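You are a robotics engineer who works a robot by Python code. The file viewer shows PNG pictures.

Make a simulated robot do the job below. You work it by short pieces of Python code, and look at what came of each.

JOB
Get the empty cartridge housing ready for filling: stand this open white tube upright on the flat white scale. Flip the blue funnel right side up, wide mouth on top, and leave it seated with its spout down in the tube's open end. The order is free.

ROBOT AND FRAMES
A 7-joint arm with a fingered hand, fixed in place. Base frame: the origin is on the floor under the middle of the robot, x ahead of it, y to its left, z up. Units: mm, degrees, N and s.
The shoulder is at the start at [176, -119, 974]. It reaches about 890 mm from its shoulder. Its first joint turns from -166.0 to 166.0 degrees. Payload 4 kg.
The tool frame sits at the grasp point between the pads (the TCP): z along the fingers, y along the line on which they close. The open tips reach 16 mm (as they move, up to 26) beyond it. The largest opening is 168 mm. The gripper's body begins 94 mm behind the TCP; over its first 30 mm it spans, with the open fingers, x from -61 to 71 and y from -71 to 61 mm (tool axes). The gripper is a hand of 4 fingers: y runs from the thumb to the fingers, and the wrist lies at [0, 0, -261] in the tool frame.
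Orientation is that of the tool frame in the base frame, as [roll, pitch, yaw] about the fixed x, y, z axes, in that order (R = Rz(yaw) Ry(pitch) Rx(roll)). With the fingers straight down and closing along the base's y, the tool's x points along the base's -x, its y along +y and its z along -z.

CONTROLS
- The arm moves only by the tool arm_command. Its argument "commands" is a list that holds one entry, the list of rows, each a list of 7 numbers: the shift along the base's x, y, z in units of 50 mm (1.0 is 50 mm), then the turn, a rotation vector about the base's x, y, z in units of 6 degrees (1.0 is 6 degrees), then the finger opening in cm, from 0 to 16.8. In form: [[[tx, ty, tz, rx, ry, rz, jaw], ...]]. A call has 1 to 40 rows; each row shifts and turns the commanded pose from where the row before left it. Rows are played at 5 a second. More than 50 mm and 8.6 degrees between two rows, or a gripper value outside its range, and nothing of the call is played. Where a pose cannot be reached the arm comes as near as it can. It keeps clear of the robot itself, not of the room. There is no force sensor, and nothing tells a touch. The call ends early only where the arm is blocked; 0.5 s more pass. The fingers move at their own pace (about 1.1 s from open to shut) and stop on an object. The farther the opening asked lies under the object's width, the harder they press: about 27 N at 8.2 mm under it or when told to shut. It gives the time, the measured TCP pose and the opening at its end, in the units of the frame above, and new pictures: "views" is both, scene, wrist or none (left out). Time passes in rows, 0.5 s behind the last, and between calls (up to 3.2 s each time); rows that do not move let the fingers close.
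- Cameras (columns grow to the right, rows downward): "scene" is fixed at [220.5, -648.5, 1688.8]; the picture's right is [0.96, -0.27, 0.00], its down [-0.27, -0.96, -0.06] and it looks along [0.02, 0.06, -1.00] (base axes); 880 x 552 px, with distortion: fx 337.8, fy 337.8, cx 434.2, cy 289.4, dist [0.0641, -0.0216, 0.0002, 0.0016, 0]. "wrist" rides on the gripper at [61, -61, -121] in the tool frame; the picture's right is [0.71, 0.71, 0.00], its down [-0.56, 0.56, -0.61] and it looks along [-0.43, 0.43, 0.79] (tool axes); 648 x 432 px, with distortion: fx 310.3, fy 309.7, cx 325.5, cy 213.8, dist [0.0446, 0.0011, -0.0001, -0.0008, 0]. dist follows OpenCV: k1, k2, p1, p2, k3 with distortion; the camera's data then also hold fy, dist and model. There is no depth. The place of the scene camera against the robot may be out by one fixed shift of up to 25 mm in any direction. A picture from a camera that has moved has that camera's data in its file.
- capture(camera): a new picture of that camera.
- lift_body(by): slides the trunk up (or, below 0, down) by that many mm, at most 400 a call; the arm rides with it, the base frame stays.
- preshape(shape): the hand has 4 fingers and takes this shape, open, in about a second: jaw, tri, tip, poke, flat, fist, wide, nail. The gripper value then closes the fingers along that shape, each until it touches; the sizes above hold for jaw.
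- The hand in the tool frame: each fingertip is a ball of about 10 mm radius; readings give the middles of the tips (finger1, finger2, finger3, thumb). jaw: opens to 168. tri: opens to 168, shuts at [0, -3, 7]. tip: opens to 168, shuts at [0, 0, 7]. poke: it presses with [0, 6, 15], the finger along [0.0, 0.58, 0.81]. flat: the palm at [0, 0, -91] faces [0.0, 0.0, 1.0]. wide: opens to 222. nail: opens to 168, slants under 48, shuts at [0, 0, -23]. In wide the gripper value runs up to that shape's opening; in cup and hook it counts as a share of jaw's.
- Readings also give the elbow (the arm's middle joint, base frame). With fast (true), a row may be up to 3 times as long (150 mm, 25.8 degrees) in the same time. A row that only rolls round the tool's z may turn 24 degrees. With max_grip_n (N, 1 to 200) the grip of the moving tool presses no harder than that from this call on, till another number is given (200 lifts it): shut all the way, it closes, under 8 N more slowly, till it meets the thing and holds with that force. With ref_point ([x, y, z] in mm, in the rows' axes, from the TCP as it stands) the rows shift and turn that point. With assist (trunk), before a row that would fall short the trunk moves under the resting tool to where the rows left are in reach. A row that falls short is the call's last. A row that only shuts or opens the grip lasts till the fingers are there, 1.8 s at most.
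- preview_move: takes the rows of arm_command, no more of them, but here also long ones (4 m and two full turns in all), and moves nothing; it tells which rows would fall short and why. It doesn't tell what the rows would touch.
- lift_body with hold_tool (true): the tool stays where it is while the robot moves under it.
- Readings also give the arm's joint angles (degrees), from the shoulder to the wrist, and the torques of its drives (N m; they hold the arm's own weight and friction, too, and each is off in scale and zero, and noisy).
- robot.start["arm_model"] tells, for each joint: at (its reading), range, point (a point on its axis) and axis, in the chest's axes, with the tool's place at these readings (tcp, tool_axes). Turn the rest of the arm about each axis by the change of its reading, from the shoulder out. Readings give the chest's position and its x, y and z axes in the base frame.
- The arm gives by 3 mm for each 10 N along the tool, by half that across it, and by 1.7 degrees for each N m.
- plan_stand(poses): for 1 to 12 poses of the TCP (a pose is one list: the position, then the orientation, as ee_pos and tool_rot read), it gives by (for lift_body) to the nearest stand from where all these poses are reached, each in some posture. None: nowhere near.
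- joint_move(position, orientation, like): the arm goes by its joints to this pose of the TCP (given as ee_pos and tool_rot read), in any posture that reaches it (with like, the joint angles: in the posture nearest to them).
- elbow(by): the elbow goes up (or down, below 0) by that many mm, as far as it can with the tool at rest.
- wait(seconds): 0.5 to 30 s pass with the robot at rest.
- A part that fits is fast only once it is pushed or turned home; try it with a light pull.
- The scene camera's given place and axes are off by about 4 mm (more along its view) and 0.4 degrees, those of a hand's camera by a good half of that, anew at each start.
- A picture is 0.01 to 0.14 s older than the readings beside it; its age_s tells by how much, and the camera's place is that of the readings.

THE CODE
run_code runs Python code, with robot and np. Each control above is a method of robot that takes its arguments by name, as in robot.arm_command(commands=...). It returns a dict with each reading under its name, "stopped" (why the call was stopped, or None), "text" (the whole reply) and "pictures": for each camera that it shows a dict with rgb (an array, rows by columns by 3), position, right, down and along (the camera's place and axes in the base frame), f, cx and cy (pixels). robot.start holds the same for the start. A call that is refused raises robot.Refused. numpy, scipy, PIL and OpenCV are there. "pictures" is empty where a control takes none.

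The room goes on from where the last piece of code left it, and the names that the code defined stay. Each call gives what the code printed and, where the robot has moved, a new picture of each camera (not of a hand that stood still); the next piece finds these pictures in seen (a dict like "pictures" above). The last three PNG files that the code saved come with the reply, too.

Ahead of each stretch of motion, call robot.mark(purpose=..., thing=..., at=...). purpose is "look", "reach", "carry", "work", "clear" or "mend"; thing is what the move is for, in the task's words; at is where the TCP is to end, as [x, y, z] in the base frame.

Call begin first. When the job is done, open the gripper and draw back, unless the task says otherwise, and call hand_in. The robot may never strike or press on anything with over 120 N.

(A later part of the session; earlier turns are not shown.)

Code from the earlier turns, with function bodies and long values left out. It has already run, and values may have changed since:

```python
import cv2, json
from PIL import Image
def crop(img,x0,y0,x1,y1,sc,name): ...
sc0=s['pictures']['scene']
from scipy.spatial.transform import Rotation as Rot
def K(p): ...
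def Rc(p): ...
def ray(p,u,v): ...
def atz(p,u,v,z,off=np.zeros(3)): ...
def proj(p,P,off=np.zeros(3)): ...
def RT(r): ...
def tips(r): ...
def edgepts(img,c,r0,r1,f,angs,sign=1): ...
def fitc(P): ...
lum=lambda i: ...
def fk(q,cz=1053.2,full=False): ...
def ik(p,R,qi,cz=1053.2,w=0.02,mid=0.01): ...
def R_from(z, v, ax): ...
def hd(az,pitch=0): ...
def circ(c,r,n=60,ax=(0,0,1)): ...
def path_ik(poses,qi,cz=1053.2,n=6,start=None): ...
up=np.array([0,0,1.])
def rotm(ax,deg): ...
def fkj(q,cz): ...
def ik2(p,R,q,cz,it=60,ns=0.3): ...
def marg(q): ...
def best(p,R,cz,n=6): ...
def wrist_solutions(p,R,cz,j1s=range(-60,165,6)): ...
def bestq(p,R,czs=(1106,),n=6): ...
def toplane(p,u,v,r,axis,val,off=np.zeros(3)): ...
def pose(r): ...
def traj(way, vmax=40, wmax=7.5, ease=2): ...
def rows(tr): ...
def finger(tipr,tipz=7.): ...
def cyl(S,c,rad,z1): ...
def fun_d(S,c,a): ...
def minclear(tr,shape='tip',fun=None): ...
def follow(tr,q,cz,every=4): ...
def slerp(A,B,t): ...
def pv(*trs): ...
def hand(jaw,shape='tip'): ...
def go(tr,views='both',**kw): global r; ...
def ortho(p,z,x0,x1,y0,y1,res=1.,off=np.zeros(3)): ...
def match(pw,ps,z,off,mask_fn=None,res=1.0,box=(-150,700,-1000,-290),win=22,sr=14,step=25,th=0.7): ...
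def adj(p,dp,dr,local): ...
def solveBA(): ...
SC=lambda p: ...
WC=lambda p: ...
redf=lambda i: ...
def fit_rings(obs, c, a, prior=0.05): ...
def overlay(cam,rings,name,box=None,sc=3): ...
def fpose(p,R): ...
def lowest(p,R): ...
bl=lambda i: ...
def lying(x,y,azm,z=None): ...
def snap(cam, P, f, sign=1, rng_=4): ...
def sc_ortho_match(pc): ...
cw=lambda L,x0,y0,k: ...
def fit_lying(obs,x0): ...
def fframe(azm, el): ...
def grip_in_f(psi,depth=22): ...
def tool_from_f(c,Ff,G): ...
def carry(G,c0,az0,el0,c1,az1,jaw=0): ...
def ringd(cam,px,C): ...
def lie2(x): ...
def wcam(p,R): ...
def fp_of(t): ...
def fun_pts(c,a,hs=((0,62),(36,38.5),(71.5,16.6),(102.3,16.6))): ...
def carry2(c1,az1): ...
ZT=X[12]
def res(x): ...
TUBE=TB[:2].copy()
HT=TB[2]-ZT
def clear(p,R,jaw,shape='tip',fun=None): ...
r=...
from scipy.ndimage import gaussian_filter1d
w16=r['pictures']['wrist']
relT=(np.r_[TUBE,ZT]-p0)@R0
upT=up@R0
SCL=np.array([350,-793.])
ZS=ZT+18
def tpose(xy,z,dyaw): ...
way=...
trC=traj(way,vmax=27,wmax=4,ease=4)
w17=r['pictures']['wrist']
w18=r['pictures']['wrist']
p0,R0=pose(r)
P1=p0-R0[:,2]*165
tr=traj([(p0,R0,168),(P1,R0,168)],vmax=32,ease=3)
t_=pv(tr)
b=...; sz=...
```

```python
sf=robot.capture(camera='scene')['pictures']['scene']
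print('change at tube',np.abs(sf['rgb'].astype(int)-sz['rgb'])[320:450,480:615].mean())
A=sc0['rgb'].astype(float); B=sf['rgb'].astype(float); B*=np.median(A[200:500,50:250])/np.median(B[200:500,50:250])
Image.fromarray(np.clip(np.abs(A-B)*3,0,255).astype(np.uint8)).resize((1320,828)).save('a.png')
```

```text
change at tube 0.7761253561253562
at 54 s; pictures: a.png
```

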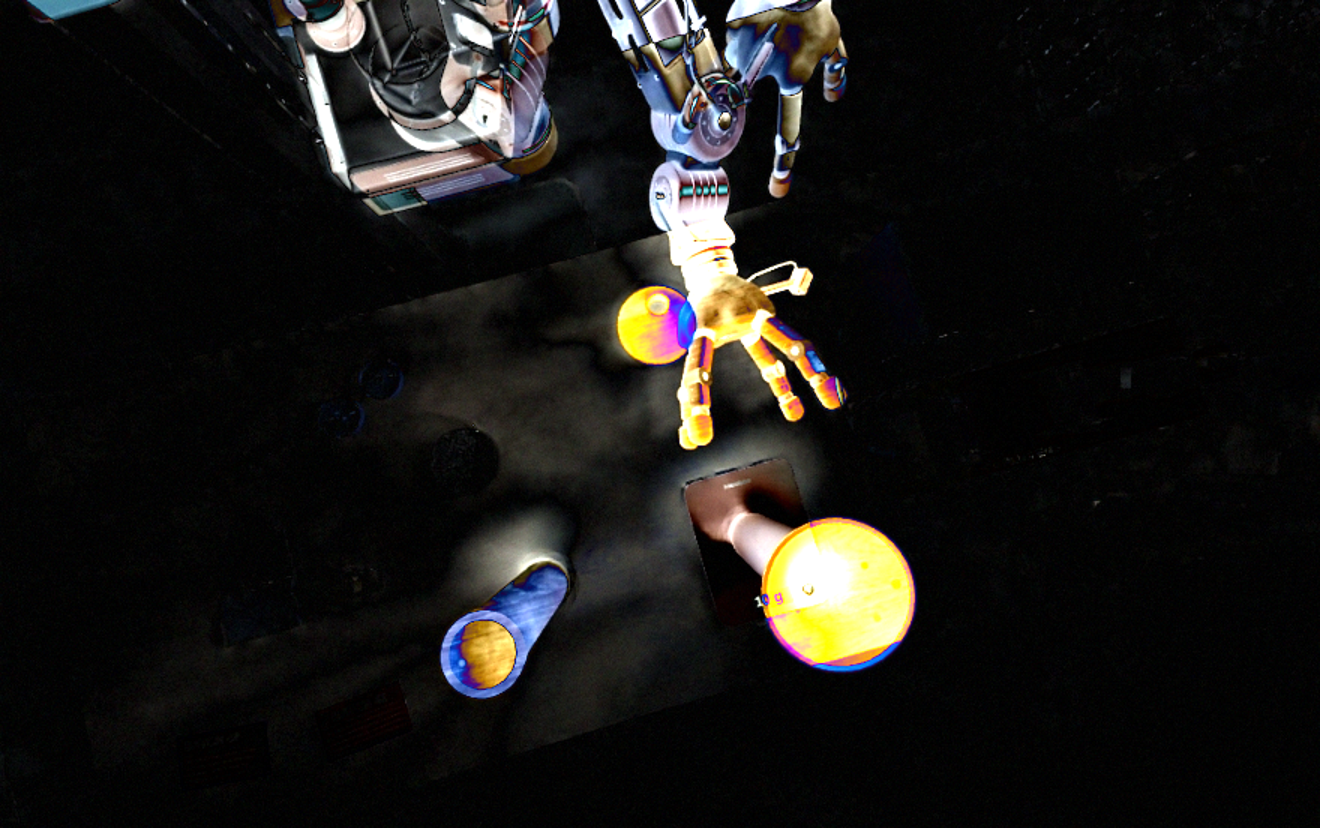

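Request:
hand_in()

```text
Handed in.
```

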